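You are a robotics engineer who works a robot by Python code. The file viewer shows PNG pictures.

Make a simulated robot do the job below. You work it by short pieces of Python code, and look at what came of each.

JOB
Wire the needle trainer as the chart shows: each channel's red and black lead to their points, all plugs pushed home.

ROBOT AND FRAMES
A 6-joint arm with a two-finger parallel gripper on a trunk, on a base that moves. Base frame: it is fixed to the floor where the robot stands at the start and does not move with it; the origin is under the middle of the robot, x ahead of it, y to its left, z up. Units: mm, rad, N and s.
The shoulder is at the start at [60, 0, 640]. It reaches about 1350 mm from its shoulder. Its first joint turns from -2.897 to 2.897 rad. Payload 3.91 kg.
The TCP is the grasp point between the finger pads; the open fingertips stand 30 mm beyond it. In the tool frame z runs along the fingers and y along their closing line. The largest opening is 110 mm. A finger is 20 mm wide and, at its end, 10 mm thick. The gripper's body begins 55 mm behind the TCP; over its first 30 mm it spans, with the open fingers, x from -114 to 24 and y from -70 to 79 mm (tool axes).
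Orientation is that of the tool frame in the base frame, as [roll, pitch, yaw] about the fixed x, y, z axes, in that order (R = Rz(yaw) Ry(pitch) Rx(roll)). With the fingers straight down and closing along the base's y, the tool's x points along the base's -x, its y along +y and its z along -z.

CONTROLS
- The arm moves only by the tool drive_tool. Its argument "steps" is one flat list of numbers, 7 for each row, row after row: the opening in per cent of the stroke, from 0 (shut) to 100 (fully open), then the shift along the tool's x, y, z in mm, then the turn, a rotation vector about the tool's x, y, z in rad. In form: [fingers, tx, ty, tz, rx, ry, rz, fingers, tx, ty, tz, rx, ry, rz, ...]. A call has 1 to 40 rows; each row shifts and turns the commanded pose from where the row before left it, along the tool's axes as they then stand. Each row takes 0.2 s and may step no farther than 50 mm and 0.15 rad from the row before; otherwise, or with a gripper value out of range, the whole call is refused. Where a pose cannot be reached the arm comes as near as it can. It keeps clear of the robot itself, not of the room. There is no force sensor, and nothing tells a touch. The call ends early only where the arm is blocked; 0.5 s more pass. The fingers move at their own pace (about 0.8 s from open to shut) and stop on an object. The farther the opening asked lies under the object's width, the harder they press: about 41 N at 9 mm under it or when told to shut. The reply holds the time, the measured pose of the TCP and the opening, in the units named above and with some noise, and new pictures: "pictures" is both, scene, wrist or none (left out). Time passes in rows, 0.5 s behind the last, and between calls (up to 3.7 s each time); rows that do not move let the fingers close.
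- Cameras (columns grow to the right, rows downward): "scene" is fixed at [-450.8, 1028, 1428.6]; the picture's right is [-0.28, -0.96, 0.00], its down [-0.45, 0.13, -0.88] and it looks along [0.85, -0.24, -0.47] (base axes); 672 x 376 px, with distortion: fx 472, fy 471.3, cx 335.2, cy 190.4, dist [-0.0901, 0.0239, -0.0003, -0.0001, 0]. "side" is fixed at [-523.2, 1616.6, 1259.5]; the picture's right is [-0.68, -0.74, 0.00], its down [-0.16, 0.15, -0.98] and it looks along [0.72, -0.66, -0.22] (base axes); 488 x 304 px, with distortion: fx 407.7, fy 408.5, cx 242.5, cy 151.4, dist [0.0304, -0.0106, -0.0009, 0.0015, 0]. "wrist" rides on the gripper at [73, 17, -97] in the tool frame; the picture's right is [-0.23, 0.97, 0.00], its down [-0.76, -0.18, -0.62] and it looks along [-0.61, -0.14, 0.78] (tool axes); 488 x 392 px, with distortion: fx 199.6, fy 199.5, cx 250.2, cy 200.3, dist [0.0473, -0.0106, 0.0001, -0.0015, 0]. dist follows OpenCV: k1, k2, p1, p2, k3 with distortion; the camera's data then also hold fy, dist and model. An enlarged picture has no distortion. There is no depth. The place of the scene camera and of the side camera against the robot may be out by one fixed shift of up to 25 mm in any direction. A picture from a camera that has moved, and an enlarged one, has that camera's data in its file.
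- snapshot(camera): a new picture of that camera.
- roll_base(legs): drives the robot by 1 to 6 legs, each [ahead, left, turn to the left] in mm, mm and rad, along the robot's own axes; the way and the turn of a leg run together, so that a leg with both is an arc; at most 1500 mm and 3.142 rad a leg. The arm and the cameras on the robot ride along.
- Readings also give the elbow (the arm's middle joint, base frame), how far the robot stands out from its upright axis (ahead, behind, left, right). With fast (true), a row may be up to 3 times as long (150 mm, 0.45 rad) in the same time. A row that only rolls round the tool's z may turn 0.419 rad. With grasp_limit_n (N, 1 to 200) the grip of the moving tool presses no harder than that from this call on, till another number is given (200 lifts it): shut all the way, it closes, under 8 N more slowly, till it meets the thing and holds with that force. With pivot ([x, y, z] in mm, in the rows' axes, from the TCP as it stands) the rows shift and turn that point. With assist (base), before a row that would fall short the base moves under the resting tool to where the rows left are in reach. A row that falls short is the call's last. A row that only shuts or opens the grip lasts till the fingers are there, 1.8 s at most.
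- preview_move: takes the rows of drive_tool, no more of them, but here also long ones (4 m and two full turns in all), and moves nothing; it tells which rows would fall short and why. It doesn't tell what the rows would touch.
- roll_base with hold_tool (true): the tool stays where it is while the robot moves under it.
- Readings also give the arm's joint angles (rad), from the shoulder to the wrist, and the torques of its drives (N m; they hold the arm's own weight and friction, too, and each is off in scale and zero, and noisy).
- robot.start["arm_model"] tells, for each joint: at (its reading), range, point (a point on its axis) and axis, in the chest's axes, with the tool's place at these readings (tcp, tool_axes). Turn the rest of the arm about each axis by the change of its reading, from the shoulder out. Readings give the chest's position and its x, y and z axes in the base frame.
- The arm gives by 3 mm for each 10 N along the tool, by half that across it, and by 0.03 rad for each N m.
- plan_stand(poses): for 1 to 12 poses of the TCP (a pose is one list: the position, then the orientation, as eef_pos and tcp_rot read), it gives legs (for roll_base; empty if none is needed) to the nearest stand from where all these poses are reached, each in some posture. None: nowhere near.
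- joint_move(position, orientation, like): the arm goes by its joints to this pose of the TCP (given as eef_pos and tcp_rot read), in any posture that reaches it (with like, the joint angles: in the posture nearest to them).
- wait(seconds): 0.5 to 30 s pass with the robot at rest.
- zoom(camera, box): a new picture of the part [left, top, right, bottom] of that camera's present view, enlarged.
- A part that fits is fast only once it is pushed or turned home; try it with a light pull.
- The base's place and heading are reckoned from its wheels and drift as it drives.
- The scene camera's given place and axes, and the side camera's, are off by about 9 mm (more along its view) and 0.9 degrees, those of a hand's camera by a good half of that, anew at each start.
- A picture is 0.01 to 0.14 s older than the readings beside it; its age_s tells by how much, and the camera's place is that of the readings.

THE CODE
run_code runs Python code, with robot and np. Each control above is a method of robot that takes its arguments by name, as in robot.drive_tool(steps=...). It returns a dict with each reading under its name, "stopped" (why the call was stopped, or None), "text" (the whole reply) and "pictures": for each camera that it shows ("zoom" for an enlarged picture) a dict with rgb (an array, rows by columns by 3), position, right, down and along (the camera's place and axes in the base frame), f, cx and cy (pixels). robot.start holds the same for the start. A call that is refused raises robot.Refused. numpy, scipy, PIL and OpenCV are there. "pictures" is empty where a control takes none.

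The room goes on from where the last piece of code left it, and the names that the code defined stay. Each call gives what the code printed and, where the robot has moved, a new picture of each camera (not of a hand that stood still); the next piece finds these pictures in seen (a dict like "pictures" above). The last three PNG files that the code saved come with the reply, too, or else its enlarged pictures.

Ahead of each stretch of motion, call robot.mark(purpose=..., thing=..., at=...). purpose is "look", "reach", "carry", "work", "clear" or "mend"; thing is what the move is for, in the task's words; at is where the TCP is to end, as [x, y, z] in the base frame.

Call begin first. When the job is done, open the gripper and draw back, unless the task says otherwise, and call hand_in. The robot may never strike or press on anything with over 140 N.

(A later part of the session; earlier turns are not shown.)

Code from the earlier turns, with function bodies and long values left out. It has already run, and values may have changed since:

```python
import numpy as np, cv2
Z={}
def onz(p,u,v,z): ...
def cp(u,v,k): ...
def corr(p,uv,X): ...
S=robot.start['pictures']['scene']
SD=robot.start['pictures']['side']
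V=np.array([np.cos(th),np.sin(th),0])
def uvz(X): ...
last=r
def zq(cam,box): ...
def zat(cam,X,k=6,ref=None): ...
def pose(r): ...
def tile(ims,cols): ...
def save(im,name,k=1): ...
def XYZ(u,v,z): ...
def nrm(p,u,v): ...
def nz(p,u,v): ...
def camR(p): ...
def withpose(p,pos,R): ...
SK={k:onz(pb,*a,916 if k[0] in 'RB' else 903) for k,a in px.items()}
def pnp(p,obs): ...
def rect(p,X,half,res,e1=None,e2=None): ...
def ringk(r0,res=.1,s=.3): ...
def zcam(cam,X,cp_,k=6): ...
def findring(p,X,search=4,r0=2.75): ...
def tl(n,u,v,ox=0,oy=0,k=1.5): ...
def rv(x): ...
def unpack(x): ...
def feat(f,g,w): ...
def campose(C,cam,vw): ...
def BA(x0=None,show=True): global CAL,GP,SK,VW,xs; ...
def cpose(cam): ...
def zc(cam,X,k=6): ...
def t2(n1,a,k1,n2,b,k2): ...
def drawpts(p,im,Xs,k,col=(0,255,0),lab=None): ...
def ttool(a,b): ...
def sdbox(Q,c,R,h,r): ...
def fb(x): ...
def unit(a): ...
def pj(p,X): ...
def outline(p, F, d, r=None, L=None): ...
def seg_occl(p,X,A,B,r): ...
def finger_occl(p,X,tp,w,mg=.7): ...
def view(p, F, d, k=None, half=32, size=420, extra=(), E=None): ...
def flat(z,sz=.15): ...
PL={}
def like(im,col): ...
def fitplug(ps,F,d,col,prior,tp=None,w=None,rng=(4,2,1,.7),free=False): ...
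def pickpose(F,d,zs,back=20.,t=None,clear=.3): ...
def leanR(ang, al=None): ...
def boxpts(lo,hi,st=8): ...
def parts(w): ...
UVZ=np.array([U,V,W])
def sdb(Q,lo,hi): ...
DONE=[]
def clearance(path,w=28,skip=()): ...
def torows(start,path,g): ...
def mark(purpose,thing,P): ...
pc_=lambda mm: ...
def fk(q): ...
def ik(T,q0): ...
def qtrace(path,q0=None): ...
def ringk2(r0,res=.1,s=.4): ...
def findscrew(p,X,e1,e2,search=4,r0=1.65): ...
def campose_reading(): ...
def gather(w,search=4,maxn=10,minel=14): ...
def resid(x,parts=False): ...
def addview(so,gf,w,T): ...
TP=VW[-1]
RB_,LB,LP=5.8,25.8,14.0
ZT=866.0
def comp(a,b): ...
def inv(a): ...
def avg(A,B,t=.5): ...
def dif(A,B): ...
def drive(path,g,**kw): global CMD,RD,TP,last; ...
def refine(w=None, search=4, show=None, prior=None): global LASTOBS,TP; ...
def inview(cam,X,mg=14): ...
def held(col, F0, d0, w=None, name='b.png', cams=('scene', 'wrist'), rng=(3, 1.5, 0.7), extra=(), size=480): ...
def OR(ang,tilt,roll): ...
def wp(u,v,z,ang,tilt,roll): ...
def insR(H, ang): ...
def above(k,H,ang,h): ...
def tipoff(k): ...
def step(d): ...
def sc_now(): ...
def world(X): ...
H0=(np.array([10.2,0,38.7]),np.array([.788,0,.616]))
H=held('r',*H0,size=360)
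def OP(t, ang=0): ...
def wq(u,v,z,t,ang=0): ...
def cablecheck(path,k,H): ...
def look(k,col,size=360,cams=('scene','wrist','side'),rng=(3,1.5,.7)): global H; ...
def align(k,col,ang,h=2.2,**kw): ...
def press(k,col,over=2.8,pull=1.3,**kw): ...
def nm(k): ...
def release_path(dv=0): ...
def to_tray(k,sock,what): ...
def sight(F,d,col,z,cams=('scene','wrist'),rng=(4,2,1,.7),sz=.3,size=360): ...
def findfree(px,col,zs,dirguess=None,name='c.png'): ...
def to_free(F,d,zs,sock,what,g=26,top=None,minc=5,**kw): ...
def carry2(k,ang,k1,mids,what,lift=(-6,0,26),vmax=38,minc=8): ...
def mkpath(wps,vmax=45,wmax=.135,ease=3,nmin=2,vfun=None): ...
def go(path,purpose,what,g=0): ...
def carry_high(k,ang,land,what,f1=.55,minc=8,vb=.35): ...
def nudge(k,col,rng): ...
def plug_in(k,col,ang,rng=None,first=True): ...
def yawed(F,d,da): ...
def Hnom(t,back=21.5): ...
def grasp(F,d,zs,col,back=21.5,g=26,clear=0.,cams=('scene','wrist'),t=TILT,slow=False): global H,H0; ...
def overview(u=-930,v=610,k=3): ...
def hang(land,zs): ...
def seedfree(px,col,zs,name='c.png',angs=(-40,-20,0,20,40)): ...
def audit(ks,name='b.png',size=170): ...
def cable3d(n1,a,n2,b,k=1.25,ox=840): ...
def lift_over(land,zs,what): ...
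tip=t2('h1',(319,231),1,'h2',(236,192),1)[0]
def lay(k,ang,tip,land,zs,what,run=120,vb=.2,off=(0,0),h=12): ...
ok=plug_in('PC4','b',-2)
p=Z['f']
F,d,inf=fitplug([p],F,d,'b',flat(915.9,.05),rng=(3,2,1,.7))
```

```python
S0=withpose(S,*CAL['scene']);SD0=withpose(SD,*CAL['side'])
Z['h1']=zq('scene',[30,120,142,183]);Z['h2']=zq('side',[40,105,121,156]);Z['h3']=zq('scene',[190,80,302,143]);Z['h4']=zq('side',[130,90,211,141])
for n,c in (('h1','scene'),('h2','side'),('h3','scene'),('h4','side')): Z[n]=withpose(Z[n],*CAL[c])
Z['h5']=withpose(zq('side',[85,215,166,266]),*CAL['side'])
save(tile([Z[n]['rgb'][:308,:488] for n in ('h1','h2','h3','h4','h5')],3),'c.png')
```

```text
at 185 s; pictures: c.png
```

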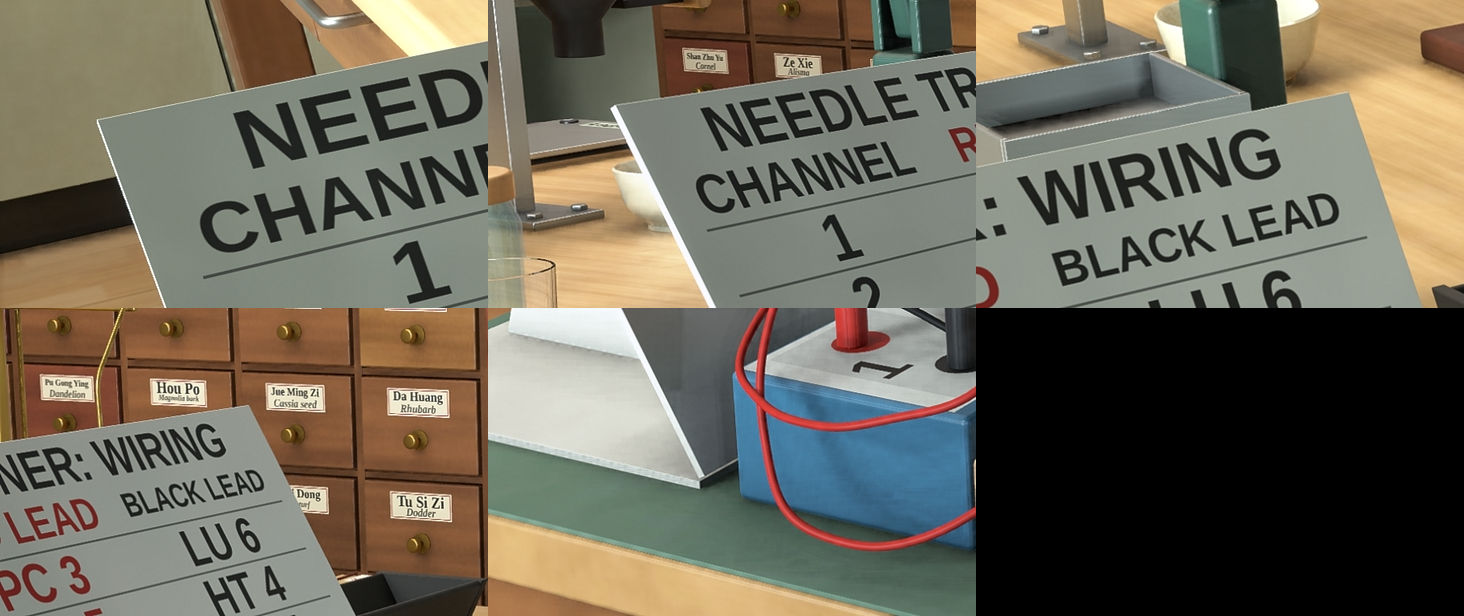

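```python
TL=t2('h1',(98,120),1,'h2',(128,105),1);TR=t2('h3',(372,93),1,'h4',(247,98),1);print(TL,TR)
print('foot',uvz(onz(Z['h5'],213,179,860)),uvz(onz(Z['h5'],215,169,863.5)),'box rear-left',uvz(onz(Z['h5'],254,186,860)),uvz(onz(Z['h5'],246,66,908)))
```

```text
(array([-1019.93,   883.52,  1125.15]), np.float64(0.01)) (array([-599.61,  879.62, 1124.39]), np.float64(0.05))
foot [-1021.54   736.64   860.  ] [-1020.37   736.43   863.5 ] box rear-left [-1020.14   718.74   860.  ] [-1022.84   716.22   908.  ]
at 185 s; pictures: none, as the robot has not moved
```

```python
def world(X):
    Q=X@UVZ.T;ca,sa=np.cos(.512),np.sin(.512)
    Q2=Q.copy();Q2[:,1]+=.0134*(Q[:,0]+667);vv=Q[:,1]+.0095*(Q[:,0]+600)-730.5
    Qc=np.stack([Q[:,0],vv*ca-(Q[:,2]-860)*sa,vv*sa+(Q[:,2]-860)*ca],1)
    D={'table':sdb(Q,[-1070,425,0],[-90,935,860]),'tray':sdb(Q,[-584,460,850],[-110,915,ZT]),'arm':sdb(Q2,[-1018,454,850],[-626,615,895.8]),
       'box':sdb(Q2,[-1024,605,850],[-624,715,910]),'chart':sdb(Qc,[-1024,0,0],[-598,6,306])}
    for k in DONE:
        s=uvz(SK[k]);a=np.hypot(Q[:,0]-s[0],Q[:,1]-s[1])-6;b=Q[:,2]-s[2]-36
        D[k]=np.hypot(np.maximum(a,0),np.maximum(b,0))+np.minimum(np.maximum(a,b),0)
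    return D
F2,d2=yawed(F,d,7)
to_free(F2,d2,910,'PC4','free plug of the channel 3 black lead')
F,d=sight(F,d,'b',915.9,rng=(5,3,1.5,.7),sz=1)
```

```text
16 {'fing': (24.3, 'box', 11), 'hand': (32.6, 'chart', 11), 'brown': (33.4, 'box', 11), 'cam': (123.9, 'box', 0), 'wrist': (84.2, 'chart', 11)} {'fing': (0.3, 'box', 0), 'hand': (20.9, 'chart', 0), 'brown': (9.4, 'box', 0), 'cam': (116.5, 'chart', 0), 'wrist': (72.4, 'chart', 0)}
q min [-0.22 -0.16  0.    1.65 -0.66  1.29 -1.86] max [-0.01  0.14  0.    2.13  0.97  1.48 -1.28] step [0.03 0.03 0.   0.09 0.14 0.03 0.08]
t 189.3 read [-690.13  711.74  964.1 ] err [-0.8   0.38  0.01 -7.63 -4.41 -6.46] w 26.1 q [-0.22, 0.136, 0.0, 1.688, -0.656, 1.482, -1.279]
refine: rings 2 / 2 screws 0 / 0 shift [ 0.05 -1.02 -0.26  0.21 -0.3   1.18] sd 0.67 vs cmd [-0.74 -0.64 -0.26 -7.41 -4.72 -5.27]
plug [-656.78  710.07  915.89] [ 0.99 -0.13  0.  ] [43, 51] 0.16
at 189 s; pictures: scene, wrist, side, a.png
```

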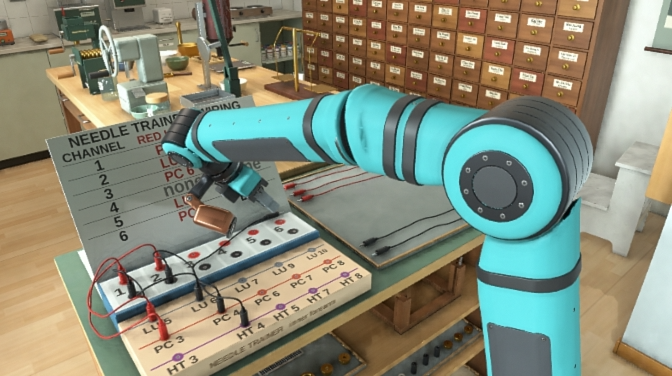

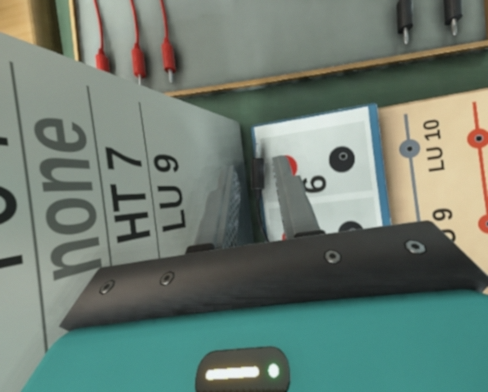

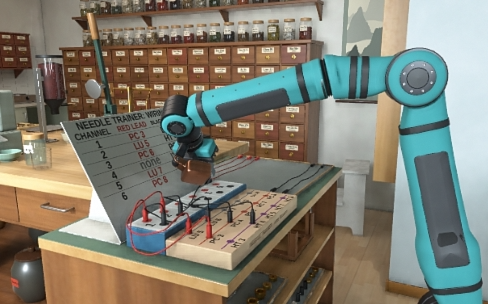

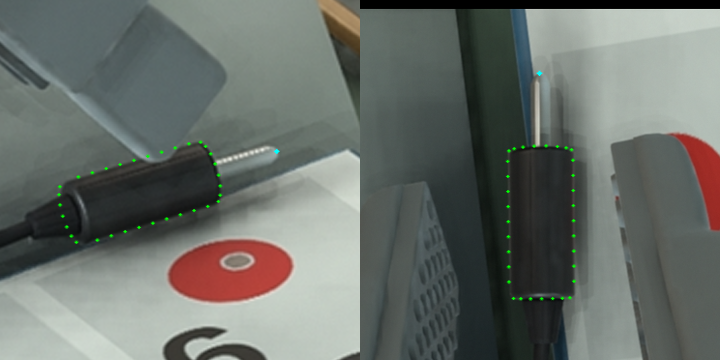

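```python
F2,d2=yawed(F,d,5);F2=F2-1.5*V;print(clearance([pickpose(F2,d2,910,back=21)],26))
ok=grasp(F2,d2,910,'b',back=21,clear=.2)
if ok:
    carry2('B3',-8,'PC4',[(-770,650,1070,-12,0),(-880,570,1170,20,-4),(-965,565,1130,40,-8),(-945,620,1065,49,-10),(-862,638,1015,51,-8)],'black lead plug to channel 3 black socket',lift=(-5,-6,26));look('B3','b',rng=(3,2,1.2,.7));overview(-880,600,2.6)
```

```text
{'fing': (0.3, 'box', 0), 'hand': (16.9, 'chart', 0), 'brown': (9.4, 'box', 0), 'cam': (115.5, 'chart', 0), 'wrist': (66.6, 'chart', 0)}
t 191.2 read [-689.5   711.21  939.83] err [-1.29 -0.27 -0.17 -2.56  3.41 -0.68] w 10.5 q [-0.213, 0.159, 0.0, 1.703, -0.639, 1.487, -1.199]
refine: rings 3 / 3 screws 0 / 0 shift [ 0.6   0.18  0.25  0.74 -0.81  0.12] sd 0.37 vs cmd [-0.68 -0.09  0.09 -1.82  2.6  -0.56]
held F [10.46 -0.01 39.03] alpha 49.5 dy 0.001 tip [21.11  0.   48.13] [15, 14] 0.07
axis over corner 5.5 back 21.7
22 {'fing': (31.9, 'box', 19), 'hand': (57.2, 'chart', 0), 'brown': (69.4, 'box', 0), 'cam': (44.6, 'box', 19), 'wrist': (99.9, 'box', 19)}
q min [-0.32 -0.12  0.    1.49 -0.64  1.19 -1.77] max [-0.    0.16  0.    1.93  0.96  1.66 -1.17] step [0.06 0.03 0.   0.09 0.13 0.11 0.09]
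span 234
t 196.2 read [-832.23  636.8   968.51] err [ 0.71 -1.54  0.3   4.11 -2.91  1.33] w 10.5 q [-0.002, -0.03, 0.0, 1.936, 0.96, 1.26, -1.77]
refine: rings 5 / 6 screws 4 / 4 shift [ 0.51  0.13 -0.23  2.49 -2.8  -0.86] sd 0.06 vs cmd [ 1.22 -1.41  0.08  6.59 -5.71  0.47]
held F [10.58 -0.13 39.1 ] alpha 51.6 dy -0.001 tip [21.56 -0.14 47.8 ] [30, 14, 30] 0.1
tip-socket [ 1.43 -0.97 11.83] dir [-0.04  0.5 ]
at 196 s; pictures: scene, wrist, side, b.png, c.png
```

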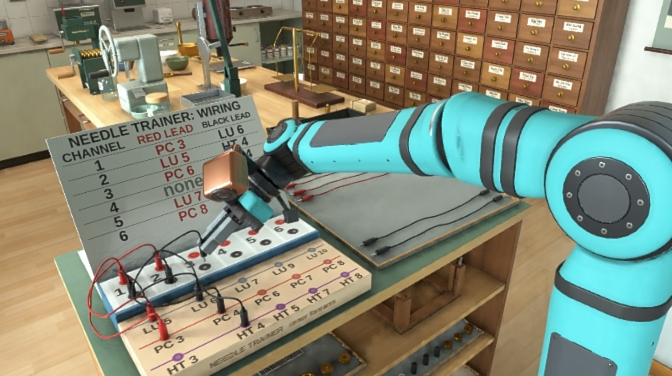

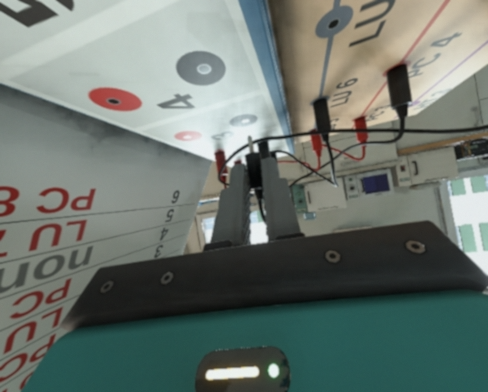

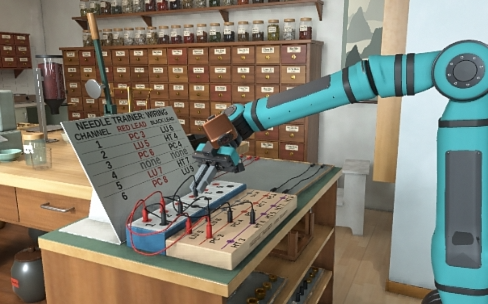

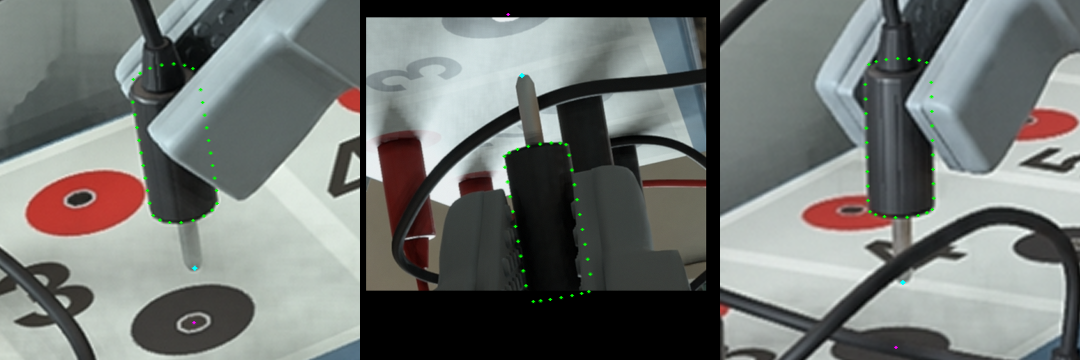

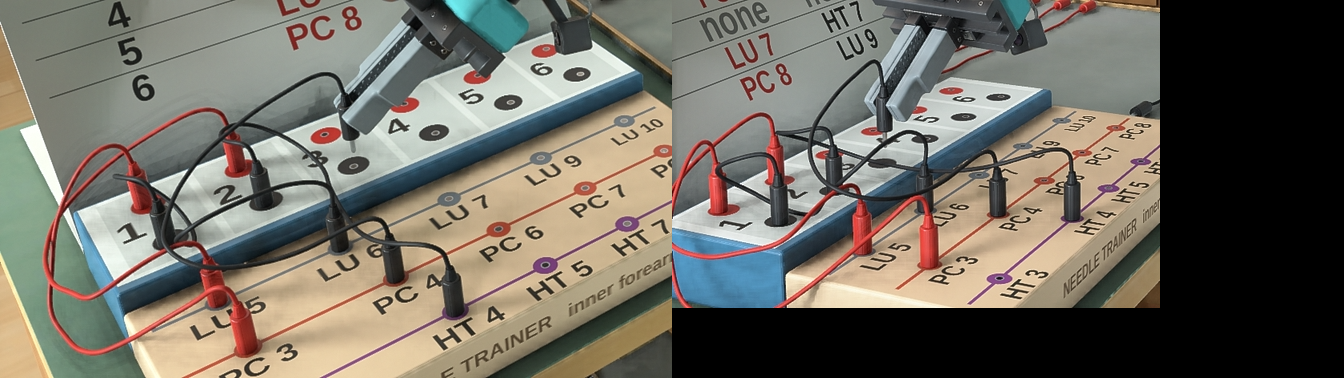

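```python
def press(k,col,over=2.8,pull=1.3,**kw):
    o=uvz(TP[0]+TP[1]@(H[0]+LP*H[1])-SK[k]);a,b=-o[0],-o[1];z0=-o[2]
    assert np.hypot(a,b)<1.7 and o[2]<4
    zs=[min(0,z0+1.5)]+([min(0,z0+.8)] if np.hypot(a,b)>.8 else [])+[z0-2,z0-6,z0-10,z0-14,z0-14.2-over,z0-14.2-over,z0-14.2-over,z0-14.2-over/3,z0-14.2+pull]
    mark('work',f'{"red" if col=="r" else "black"} plug pushed home in {nm(k)}',step([a,b,z0-14.2])[0])
    drive([step([a,b,z]) for z in zs],0);o=look(k,col,**kw);print('torques',last['joint torques']);return o
def plug_in(k,col,ang,rng=None,first=True):
    rng=rng or ((2,1.2,.7) if col=='b' else (3,1.5,.7))
    o=align(k,col,ang,rng=rng) if first else look(k,col,rng=rng)
    if 1.6<=np.hypot(*o[:2])<4: o=nudge(k,col,rng)
    if np.hypot(*o[:2])<1.6 and o[2]<4: o=press(k,col,rng=rng);return o[2]<-13.7 and dif(TP,CMD)[2]<-.7
    print('not aligned');return False
ok=plug_in('B3','b',-8);print(ok)
if ok:
    to_tray('r3','B3','red lead for channel 3');F,d=sight(*PL['r3'],'r',871.9)
```

```text
t 196.9 read [-832.57  639.12  960.  ] err [0.62 0.82 1.29 0.22 8.83 0.64] w 10.5 q [-0.002, -0.021, 0.0, 1.946, 0.967, 1.255, -1.78]
refine: rings 3 / 3 screws 4 / 4 shift [ 0.61 -0.37 -1.26  1.11 -2.6   0.66] sd 0.09 vs cmd [1.24 0.45 0.02 1.32 6.23 1.31]
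held F [10.6  -0.17 39.26] alpha 51.9 dy -0.01 tip [21.61 -0.31 47.9 ] [31, 14, 28] 0.12
tip-socket [0.93 0.66 2.27] dir [0.01 0.54]
t 199.2 read [-833.54  638.34  943.02] err [-0.66  0.25 -0.54 -2.41 -0.83 -0.97] w 10.5 q [-0.005, -0.014, 0.0, 1.969, 0.972, 1.234, -1.801]
refine: rings 3 / 3 screws 4 / 4 shift [ 0.52 -0.07 -0.76  3.1  -1.4  -2.61] sd 0.07 vs cmd [-0.14  0.18 -1.3   0.7  -2.23 -3.59]
held F [11.24  0.06 39.43] alpha 52.0 dy 0.01 tip [22.27  0.2  48.05] [28, 13, 20] 0.11
tip-socket [  0.18  -0.25 -14.86] dir [ 0.03 -0.56]
torques [-2.06, -23.11, 2.35, -20.79, 1.28, 0.86, 0.04]
True
26 {'fing': (24.3, 'tray', 21), 'hand': (82.7, 'tray', 21), 'brown': (33.4, 'tray', 21), 'cam': (87.9, 'chart', 21), 'wrist': (120.7, 'tray', 21)}
q min [ 0.   -0.06  0.    1.46  0.62  1.25 -1.8 ] max [0.38 0.36 0.   1.96 0.97 1.59 1.15] step [0.02 0.06 0.   0.05 0.03 0.03 0.16]
t 206.3 read [-503.49  794.57  920.54] err [-1.48  1.44  0.45 -3.88  3.17  8.97] w 26.6 q [0.377, 0.358, 0.0, 1.47, 0.623, 1.567, 1.15]
refine: rings 0 / 0 screws 6 / 6 shift [ 0.03  0.34 -0.3   1.54 -0.03 -1.  ] sd 0.5 vs cmd [-1.46  1.78  0.15 -2.33  3.14  7.97]
plug [-534.8   796.42  872.09] [-1.    0.04 -0.  ] [50, 52] 0.1
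at 206 s; pictures: scene, wrist, side, b.png, a.png
```

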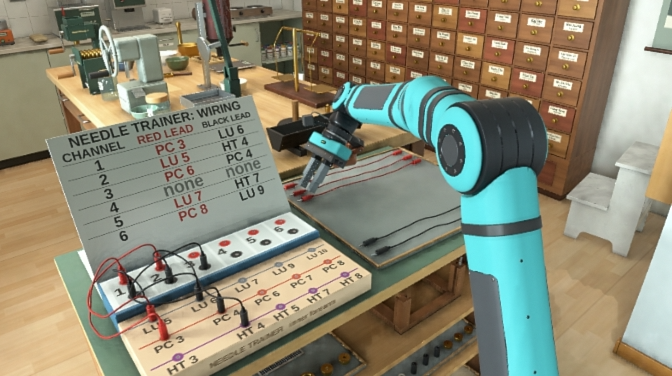

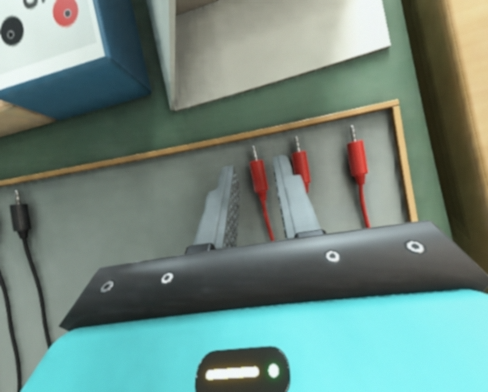

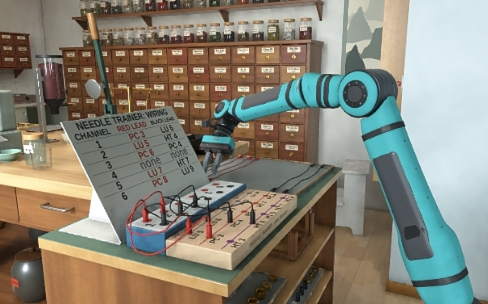

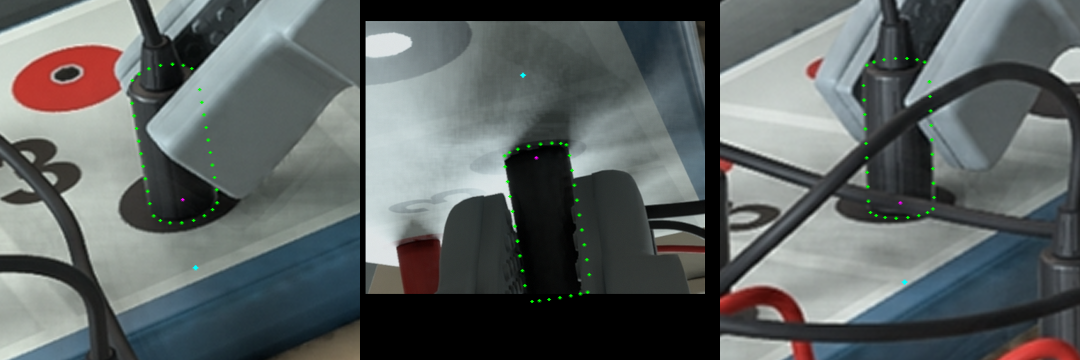

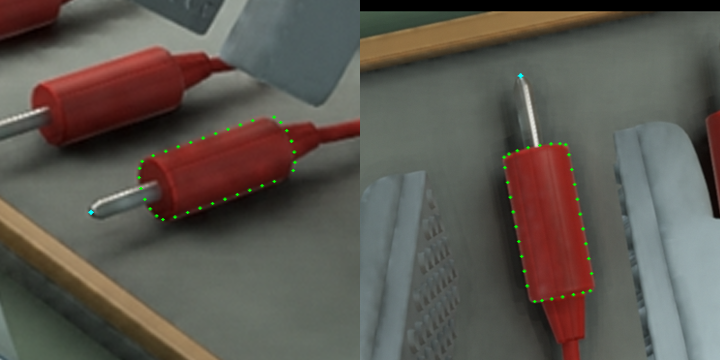

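```python
def lift_over(land,zs,what):
    u,v,z=uvz(TP[0]);tu,tv=land[0]+20,land[1]-50;zt=zs+354+22
    wps=[TP,wp(u,v,z+30,-4,38,176),wp(u+20,v-15,1100,-20,38,112),wp(u+20,v+.3*(tv-v),1240,-36,38,60),wp((u+tu)/2+15,v+.68*(tv-v),max(zt,1286)+3,-36,40,34),wp(tu,tv,zt,-32,42,18)]
    path=mkpath(wps,vmax=40,wmax=.143,vfun=lambda p:np.interp(p[2],[1080,1200,1260,1290],[44,21,21,26]))
    c=clearance(path[2:],11);print(len(path),c);Q=qtrace(path)
    assert min(x[0] for x in c.values())>8 and Q[:,5].max()<1.97
    mark('carry',what,path[-1][0]);drive(path,0)
ok=grasp(F,d,ZT,'r')
if ok: lift_over((-648,652),910,'red lead for channel 3');hang((-648,652),910)
```

```text
t 208.2 read [-502.97  794.47  895.88] err [-0.24 -0.81  0.08 -2.04  6.45 -3.52] w 10.7 q [0.377, 0.368, 0.0, 1.499, 0.625, 1.541, 1.119]
refine: rings 0 / 0 screws 6 / 6 shift [ 0.26  0.63 -0.09  0.07  0.11  0.17] sd 0.54 vs cmd [ 0.03 -0.18 -0.01 -1.97  6.56 -3.35]
held F [10.42  0.03 38.23] alpha 50.6 dy -0.003 tip [21.23 -0.01 47.12] [30, 14] 0.1
axis over corner 6.1 back 21.2
25 {'fing': (54.2, 'tray', 0), 'hand': (103.3, 'chart', 1), 'brown': (73.4, 'tray', 0), 'cam': (91.9, 'chart', 0), 'wrist': (143.0, 'chart', 0)}
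q min [ 0.32 -0.08  0.    1.1   0.62  1.55 -0.89] max [0.44 0.37 0.   1.48 0.71 1.7  1.11] step [0.02 0.04 0.   0.05 0.01 0.01 0.12]
t 213.7 read [-632.55  602.6  1285.18] err [-4.55  0.6  -0.82 -3.27 -4.61 -2.43] w 10.7 q [0.312, -0.091, 0.0, 1.363, 0.705, 1.639, -0.883]
at 216 s; pictures: scene, wrist, side, b.png, c.png
```

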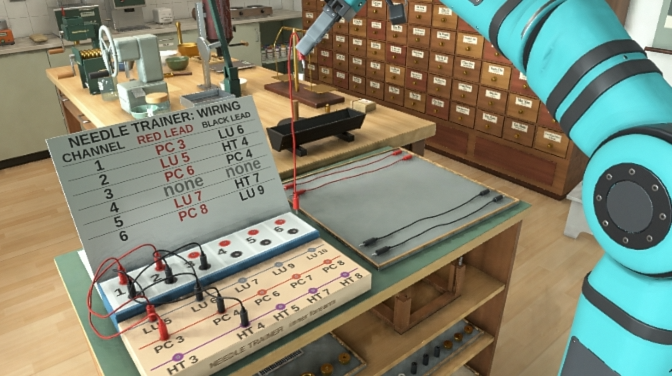

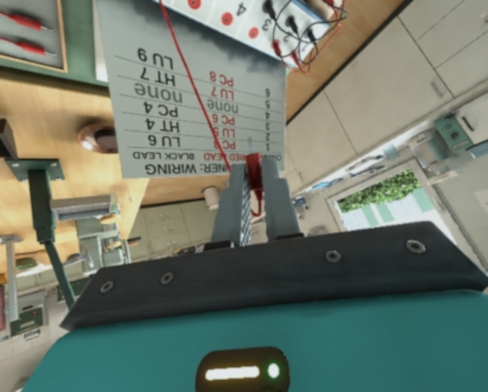

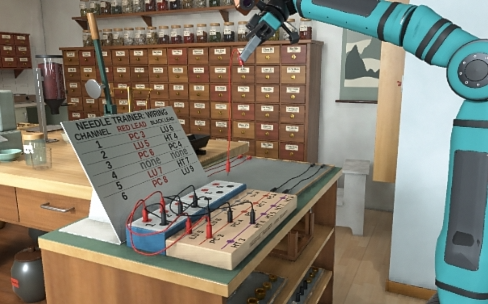

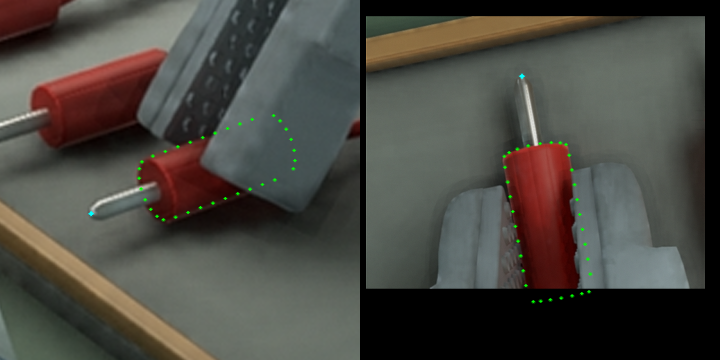

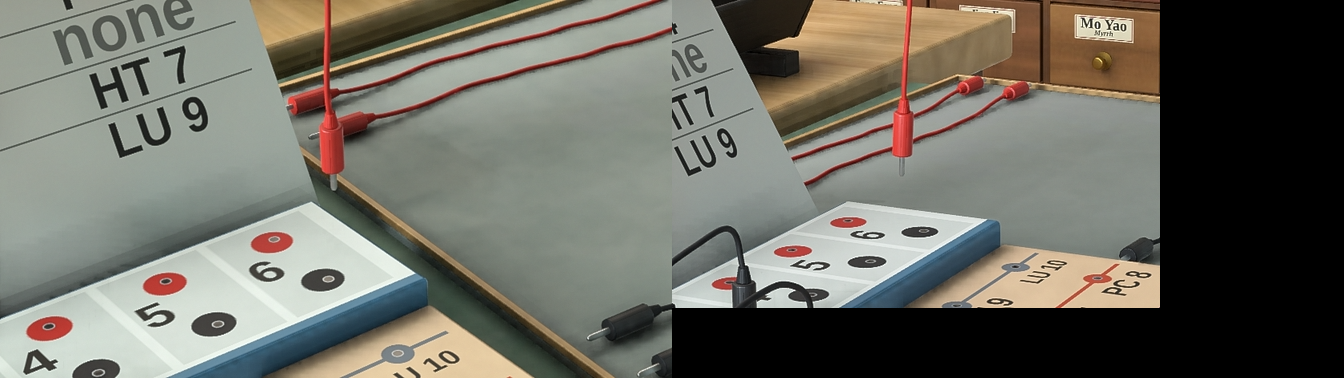

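```python
tip=t2('h1',(334,191),1,'h2',(230,177),1)[0];print(tip,tip-uvz(TP[0]))
lay('PC6',-8,tip,(-650,652),910,'red lead plug to PC 6',run=118,vb=.85);look('PC6','r');overview(-760,600,2.6)
```

```text
[-638.05  668.2   934.61] [  -5.5    65.6  -350.58]
19 {'fing': (31.4, 'arm', 18), 'hand': (63.4, 'box', 18), 'brown': (128.9, 'HT4', 18), 'cam': (44.1, 'arm', 18), 'wrist': (99.4, 'arm', 18)} {'fing': (5.5, 'arm', 0), 'hand': (42.0, 'box', 0), 'brown': (106.6, 'HT4', 0), 'cam': (21.8, 'arm', 0), 'wrist': (76.7, 'arm', 0)}
q min [ 0.11 -0.25  0.    1.38  0.71  1.33 -1.85] max [ 0.31 -0.09  0.    2.13  0.94  1.63 -0.9 ] step [0.03 0.02 0.   0.06 0.02 0.03 0.1 ]
t 221.3 read [-780.47  530.86  953.47] err [ 2.54  1.11 -0.05  0.26 -3.82  4.76] w 10.7 q [0.11, -0.194, 0.0, 2.124, 0.939, 1.337, -1.85]
refine: rings 4 / 5 screws 4 / 4 shift [-0.13 -0.17 -0.8   1.96 -1.56  0.74] sd 0.07 vs cmd [ 2.41  0.94 -0.85  2.21 -5.38  5.5 ]
held F [10.01 -0.04 38.38] alpha 51.8 dy 0.001 tip [21.01 -0.02 47.04] [33, 13, 30] 0.07
tip-socket [ 2.23  1.02 11.26] dir [0.1  0.08]
at 221 s; pictures: scene, wrist, side, b.png, c.png
```

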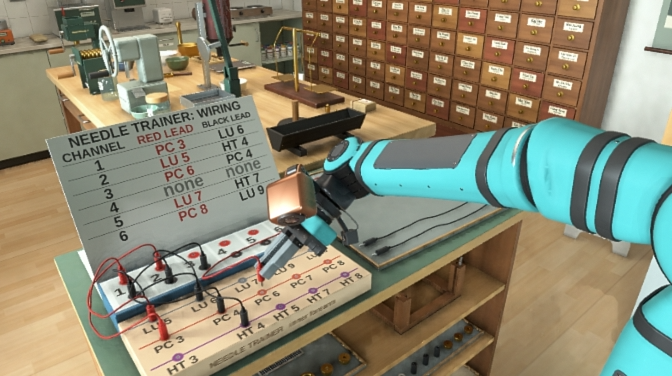

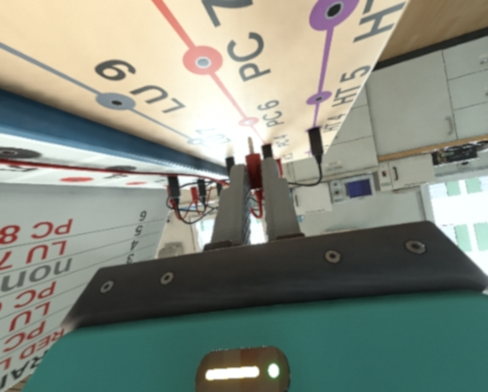

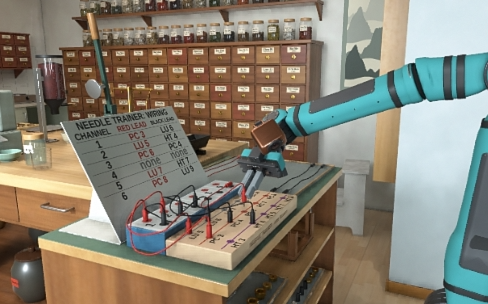

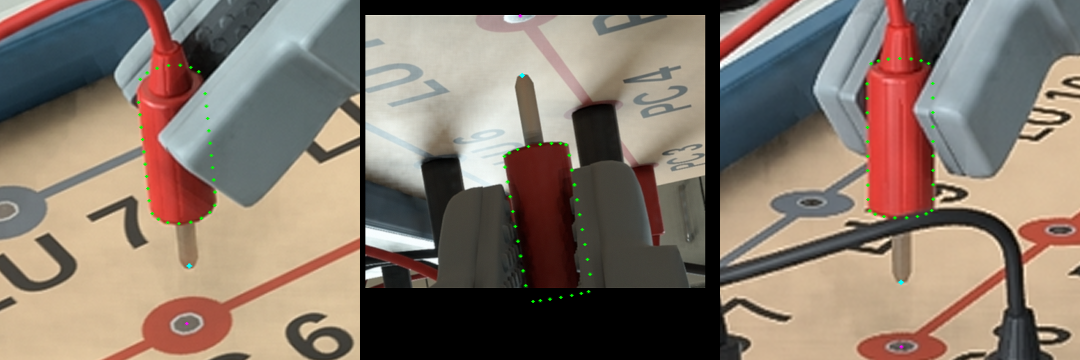

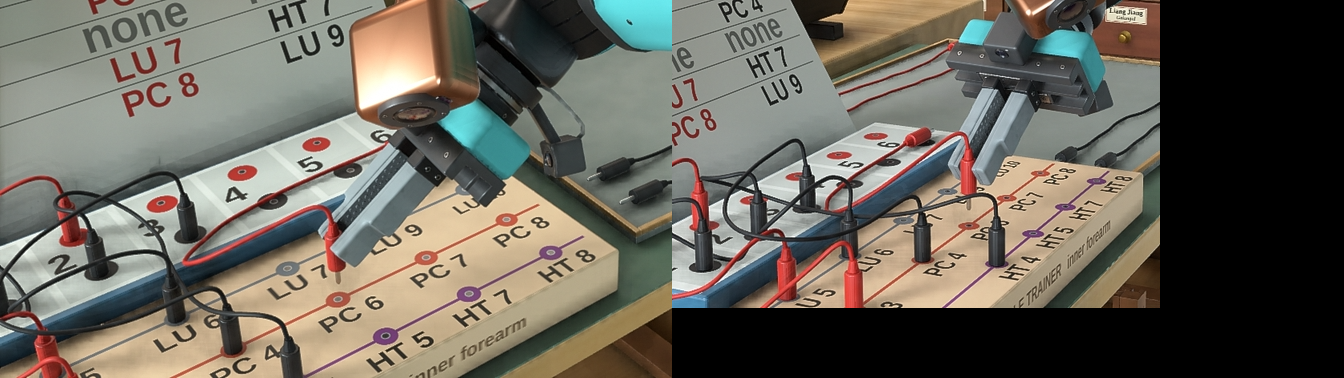

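```python
ok=plug_in('PC6','r',-8);print(ok)
p=zc('side',XYZ(-670,650,916),6);Z['f']=p
m=like(p['rgb'],'r')>1.0;save(p['rgb'],'c.png',1.5)
```

```text
t 222.1 read [-783.18  530.23  945.  ] err [-0.41  0.63  1.42 -0.79 -1.56 -4.99] w 10.7 q [0.105, -0.195, 0.0, 2.142, 0.946, 1.318, -1.855]
refine: rings 6 / 6 screws 4 / 4 shift [ 0.5  -0.94 -0.6   0.57 -1.63  0.98] sd 0.05 vs cmd [ 0.08 -0.31  0.83 -0.21 -3.19 -4.01]
held F [ 9.95  0.02 38.61] alpha 51.7 dy 0.001 tip [20.94  0.03 47.28] [33, 13, 28] 0.08
tip-socket [ 0.   -0.25  2.85] dir [0.13 0.03]
t 224.4 read [-784.27  530.45  928.1 ] err [-1.59  0.91 -0.55 -1.46  2.27 -0.97] w 10.7 q [0.105, -0.185, 0.0, 2.164, 0.953, 1.299, -1.881]
refine: rings 3 / 3 screws 4 / 4 shift [ 1.55 -0.92 -0.69  0.4  -1.53  0.04] sd 0.1 vs cmd [-0.04 -0.01 -1.24 -1.06  0.73 -0.93]
held F [10.01 -0.02 38.75] alpha 51.3 dy -0.004 tip [20.94 -0.07 47.5 ] [30, 14, 29] 0.09
tip-socket [ -0.22   0.1  -14.26] dir [-0.32  0.31]
torques [0.42, -13.58, 2.41, -21.46, 1.03, 0.49, 0.12]
True
at 224 s; pictures: scene, wrist, side, b.png, c.png
```

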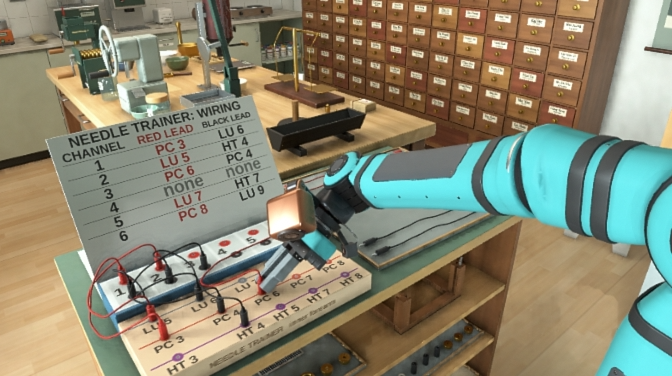

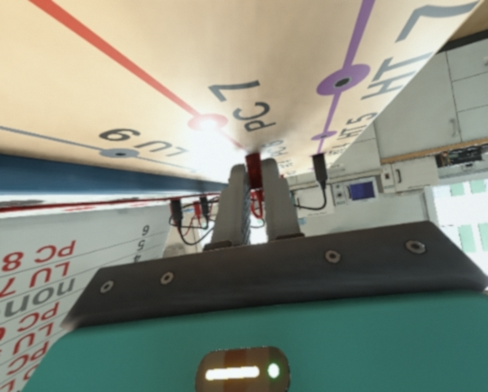

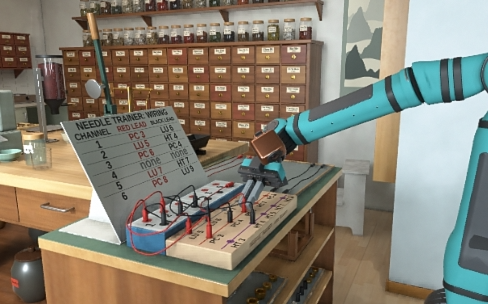

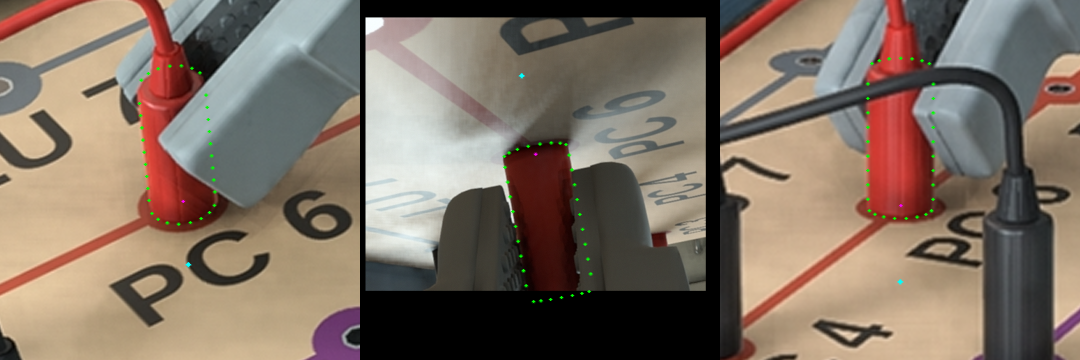

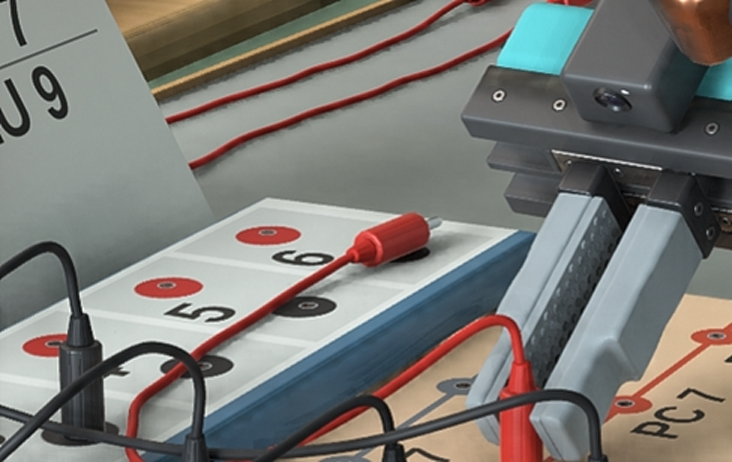

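```python
F=onz(p,*cp(418,229,1.5),915.9);d=unit(F-onz(p,*cp(368,249,1.5),915.9))
F,d,inf=fitplug([p],F,d,'r',flat(915.9,.05),rng=(3,2,1,.7));print(uvz(F),uvz(d),inf['n'],inf['med'])
DONE.append('PC6')
for da in (0,6,12): print(da,clearance([pickpose(*yawed(F,d,da),910,back=22)],26))
DONE.pop()
to_free(*yawed(F,d,4),910,'PC6','free plug of the channel 3 red lead')
F,d=sight(F,d,'r',915.9,rng=(5,3,1.5,.7))
```

```text
[-661.8   637.08  915.9 ] [ 0.99 -0.13 -0.01] [50] 0.13
0 {'fing': (0.3, 'box', 0), 'hand': (58.7, 'box', 0), 'brown': (5.9, 'B3', 0), 'cam': (150.3, 'box', 0), 'wrist': (85.9, 'B3', 0)}
6 {'fing': (0.3, 'box', 0), 'hand': (58.7, 'box', 0), 'brown': (12.3, 'box', 0), 'cam': (150.3, 'box', 0), 'wrist': (85.6, 'B3', 0)}
12 {'fing': (0.3, 'box', 0), 'hand': (58.7, 'box', 0), 'brown': (16.8, 'box', 0), 'cam': (150.3, 'box', 0), 'wrist': (85.6, 'B3', 0)}
15 {'fing': (24.3, 'box', 10), 'hand': (82.7, 'box', 10), 'brown': (21.6, 'B3', 10), 'cam': (141.6, 'arm', 0), 'wrist': (105.8, 'B3', 10)} {'fing': (0.3, 'box', 0), 'hand': (58.7, 'box', 0), 'brown': (10.6, 'box', 0), 'cam': (150.3, 'box', 0), 'wrist': (85.5, 'B3', 0)}
q min [-0.24 -0.2   0.    1.75 -0.63  1.31 -1.88] max [ 0.13  0.05  0.    2.15  0.94  1.53 -1.17] step [0.04 0.03 0.   0.09 0.15 0.03 0.1 ]
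t 228.5 read [-696.9   639.35  965.72] err [-2.69 -0.96  1.63  2.06  2.04  4.97] w 25.5 q [-0.251, 0.04, 0.0, 1.799, -0.63, 1.531, -1.171]
refine: rings 4 / 4 screws 0 / 0 shift [-0.35 -0.09 -0.14  2.77  0.43  0.85] sd 0.19 vs cmd [-3.03 -1.05  1.49  4.83  2.46  5.82]
plug [-660.14  637.92  915.6 ] [ 0.99 -0.14 -0.  ] [41, 51] 0.12
at 228 s; pictures: scene, wrist, side, a.png
```

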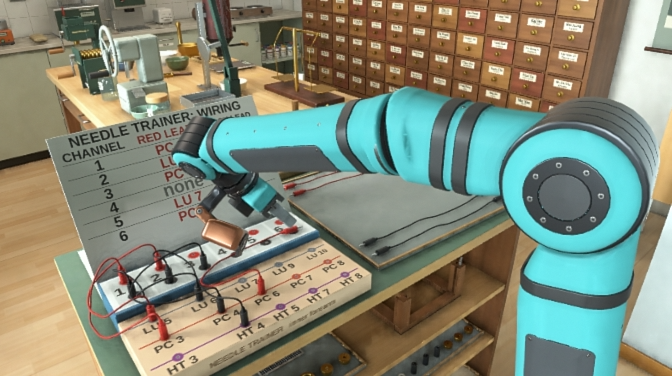

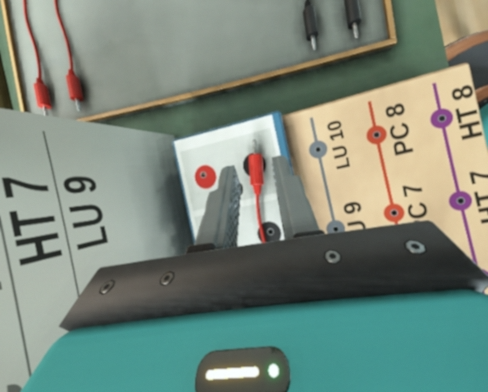

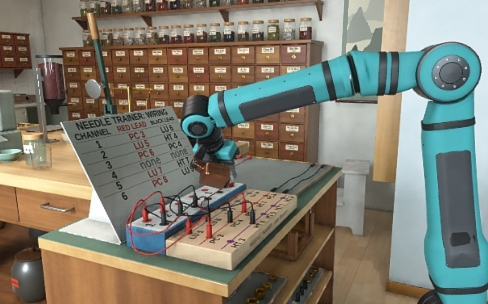

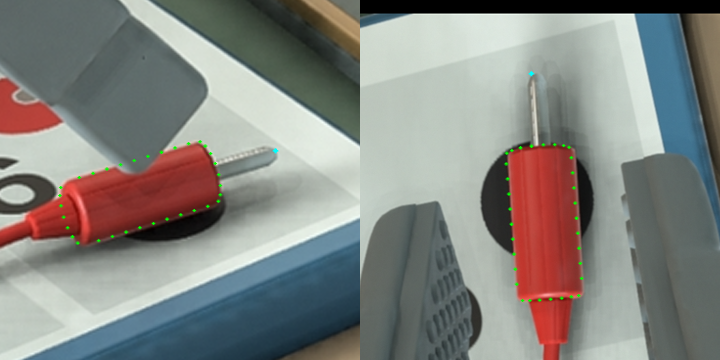

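```python
ok=grasp(*yawed(F,d,7),910,'r',back=21,clear=.2)
if ok:
    carry2('R3',-14,'PC6',[(-750,610,1065,-12,0),(-830,560,1165,20,-4),(-915,575,1135,40,-8),(-915,660,1075,49,-16),(-858,695,1025,51,-16)],'red lead plug to channel 3 red socket');look('R3','r');overview(-850,610,2.6)
```

```text
t 230.3 read [-692.04  641.77  940.31] err [-0.51  0.89  0.31 -0.13 -1.58 -3.79] w 10.5 q [-0.243, 0.045, 0.0, 1.841, -0.642, 1.475, -1.173]
refine: rings 3 / 3 screws 0 / 1 shift [ 0.8  -0.03 -0.57 -0.74 -0.48 -0.16] sd 0.17 vs cmd [ 0.3   0.85 -0.26 -0.87 -2.06 -3.95]
held F [ 9.23  0.16 38.19] alpha 50.0 dy -0.01 tip [19.95  0.01 47.2 ] [10, 12] 0.07
axis over corner 5.4 back 20.2
21 {'fing': (27.3, 'B3', 18), 'hand': (61.3, 'chart', 18), 'brown': (52.6, 'B3', 0), 'cam': (43.2, 'box', 18), 'wrist': (98.5, 'box', 18)}
q min [-0.25 -0.12  0.    1.54 -0.64  1.15 -1.7 ] max [-0.01  0.05  0.    1.88  0.98  1.65 -1.18] step [0.05 0.04 0.   0.06 0.13 0.1  0.08]
span 247
t 235.0 read [-831.91  685.89  967.88] err [ 0.79 -0.07  1.11 -2.52  3.85 -2.29] w 10.4 q [-0.007, 0.024, 0.0, 1.881, 0.979, 1.178, -1.698]
refine: rings 3 / 3 screws 4 / 4 shift [-0.11 -0.9  -0.08  2.08 -2.99 -0.43] sd 0.07 vs cmd [ 0.67 -0.97  1.03 -0.44  0.87 -2.72]
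held F [ 9.2  -0.08 37.84] alpha 51.7 dy 0.003 tip [20.19 -0.04 46.53] [25, 12, 28] 0.1
tip-socket [ 0.87 -0.77 13.29] dir [-0.41 -0.09]
at 235 s; pictures: scene, wrist, side, b.png, c.png
```

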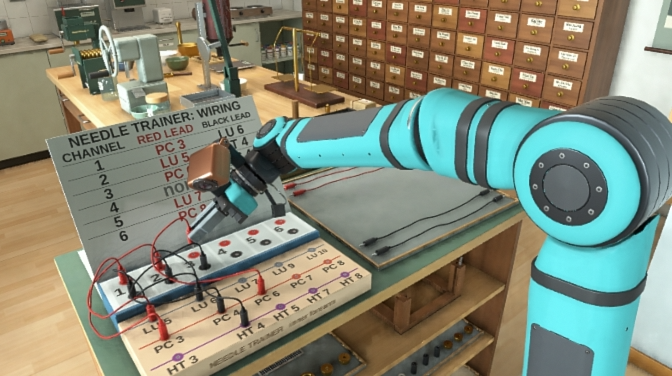

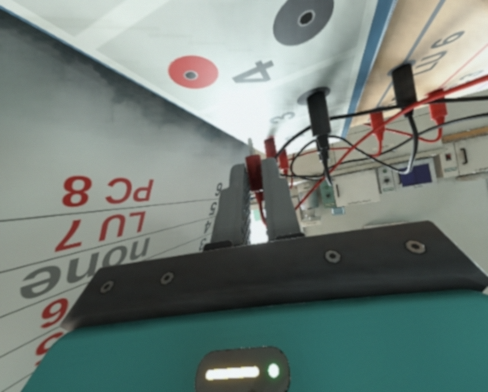

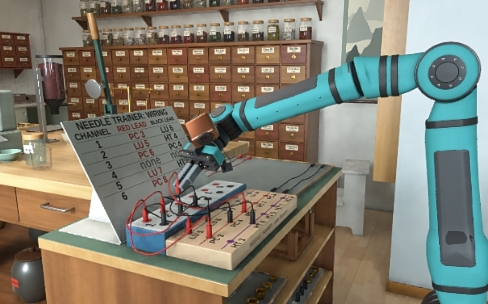

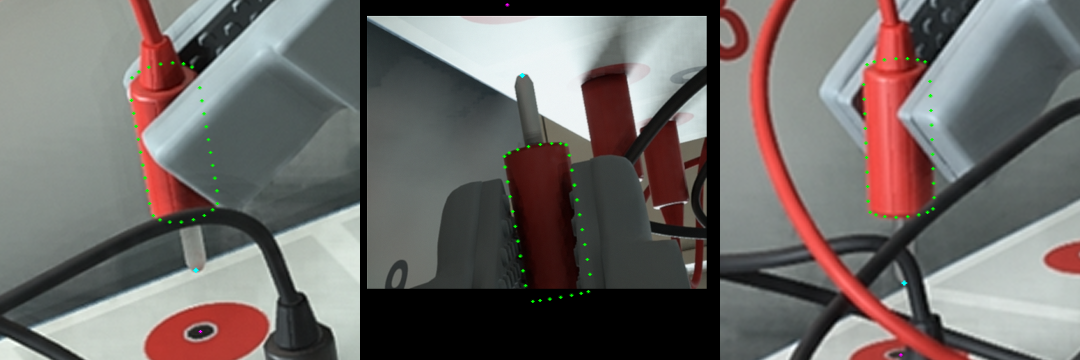

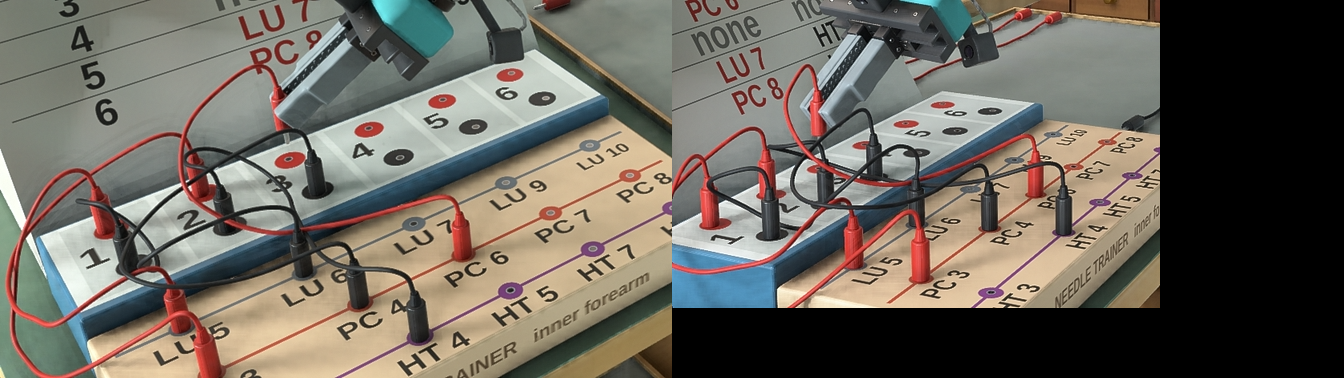

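```python
ok=plug_in('R3','r',-14);print(ok)
if ok:
    to_tray('r2','R3','red lead for channel 5');F,d=sight(*PL['r2'],'r',871.9)
```

```text
t 235.9 read [-832.86  685.41  956.97] err [ 0.33 -0.35  0.09  1.07  2.96 -3.  ] w 10.4 q [-0.01, 0.028, 0.0, 1.897, 0.981, 1.161, -1.717]
refine: rings 2 / 2 screws 4 / 4 shift [ 0.03 -0.32 -0.46  2.5  -1.02 -0.27] sd 0.07 vs cmd [ 0.36 -0.66 -0.37  3.58  1.94 -3.27]
held F [ 9.08 -0.01 38.02] alpha 51.1 dy -0.008 tip [19.98 -0.12 46.81] [26, 12, 28] 0.08
tip-socket [-0.03 -0.27  1.89] dir [-0.5   0.91]
t 238.1 read [-832.84  685.6   941.3 ] err [-0.03  0.24 -0.41 -4.8   8.03  4.31] w 10.4 q [-0.009, 0.038, 0.0, 1.916, 0.997, 1.152, -1.747]
refine: rings 2 / 2 screws 4 / 4 shift [-0.27  0.31 -0.93  2.04 -0.8  -1.12] sd 0.08 vs cmd [-0.3   0.55 -1.34 -2.76  7.23  3.2 ]
held F [ 9.37  0.17 37.67] alpha 52.0 dy -0.007 tip [20.4   0.07 46.29] [21, 12, 16] 0.16
tip-socket [ -0.05   0.01 -14.11] dir [-0.1   0.49]
torques [1.2, -23.48, 2.17, -21.72, 0.79, -0.77, -0.07]
True
25 {'fing': (24.3, 'tray', 20), 'hand': (77.4, 'chart', 15), 'brown': (33.4, 'tray', 20), 'cam': (83.1, 'chart', 18), 'wrist': (120.7, 'tray', 20)}
q min [-0.   -0.06  0.    1.38  0.62  1.16 -1.74] max [0.37 0.42 0.   1.91 0.99 1.6  1.18] step [0.03 0.07 0.   0.07 0.04 0.03 0.17]
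t 245.1 read [-500.95  830.04  923.03] err [-0.69  1.03  2.93 -2.91 -1.26  1.1 ] w 25.6 q [0.363, 0.412, 0.0, 1.379, 0.623, 1.583, 1.185]
refine: rings 1 / 1 screws 5 / 5 shift [ 0.49 -0.26  0.11 -0.4   1.03  1.59] sd 0.37 vs cmd [-0.2   0.78  3.04 -3.3  -0.23  2.69]
plug [-533.03  832.24  872.08] [-1.    0.05 -0.  ] [51, 52] 0.08
at 245 s; pictures: scene, wrist, side, b.png, a.png
```

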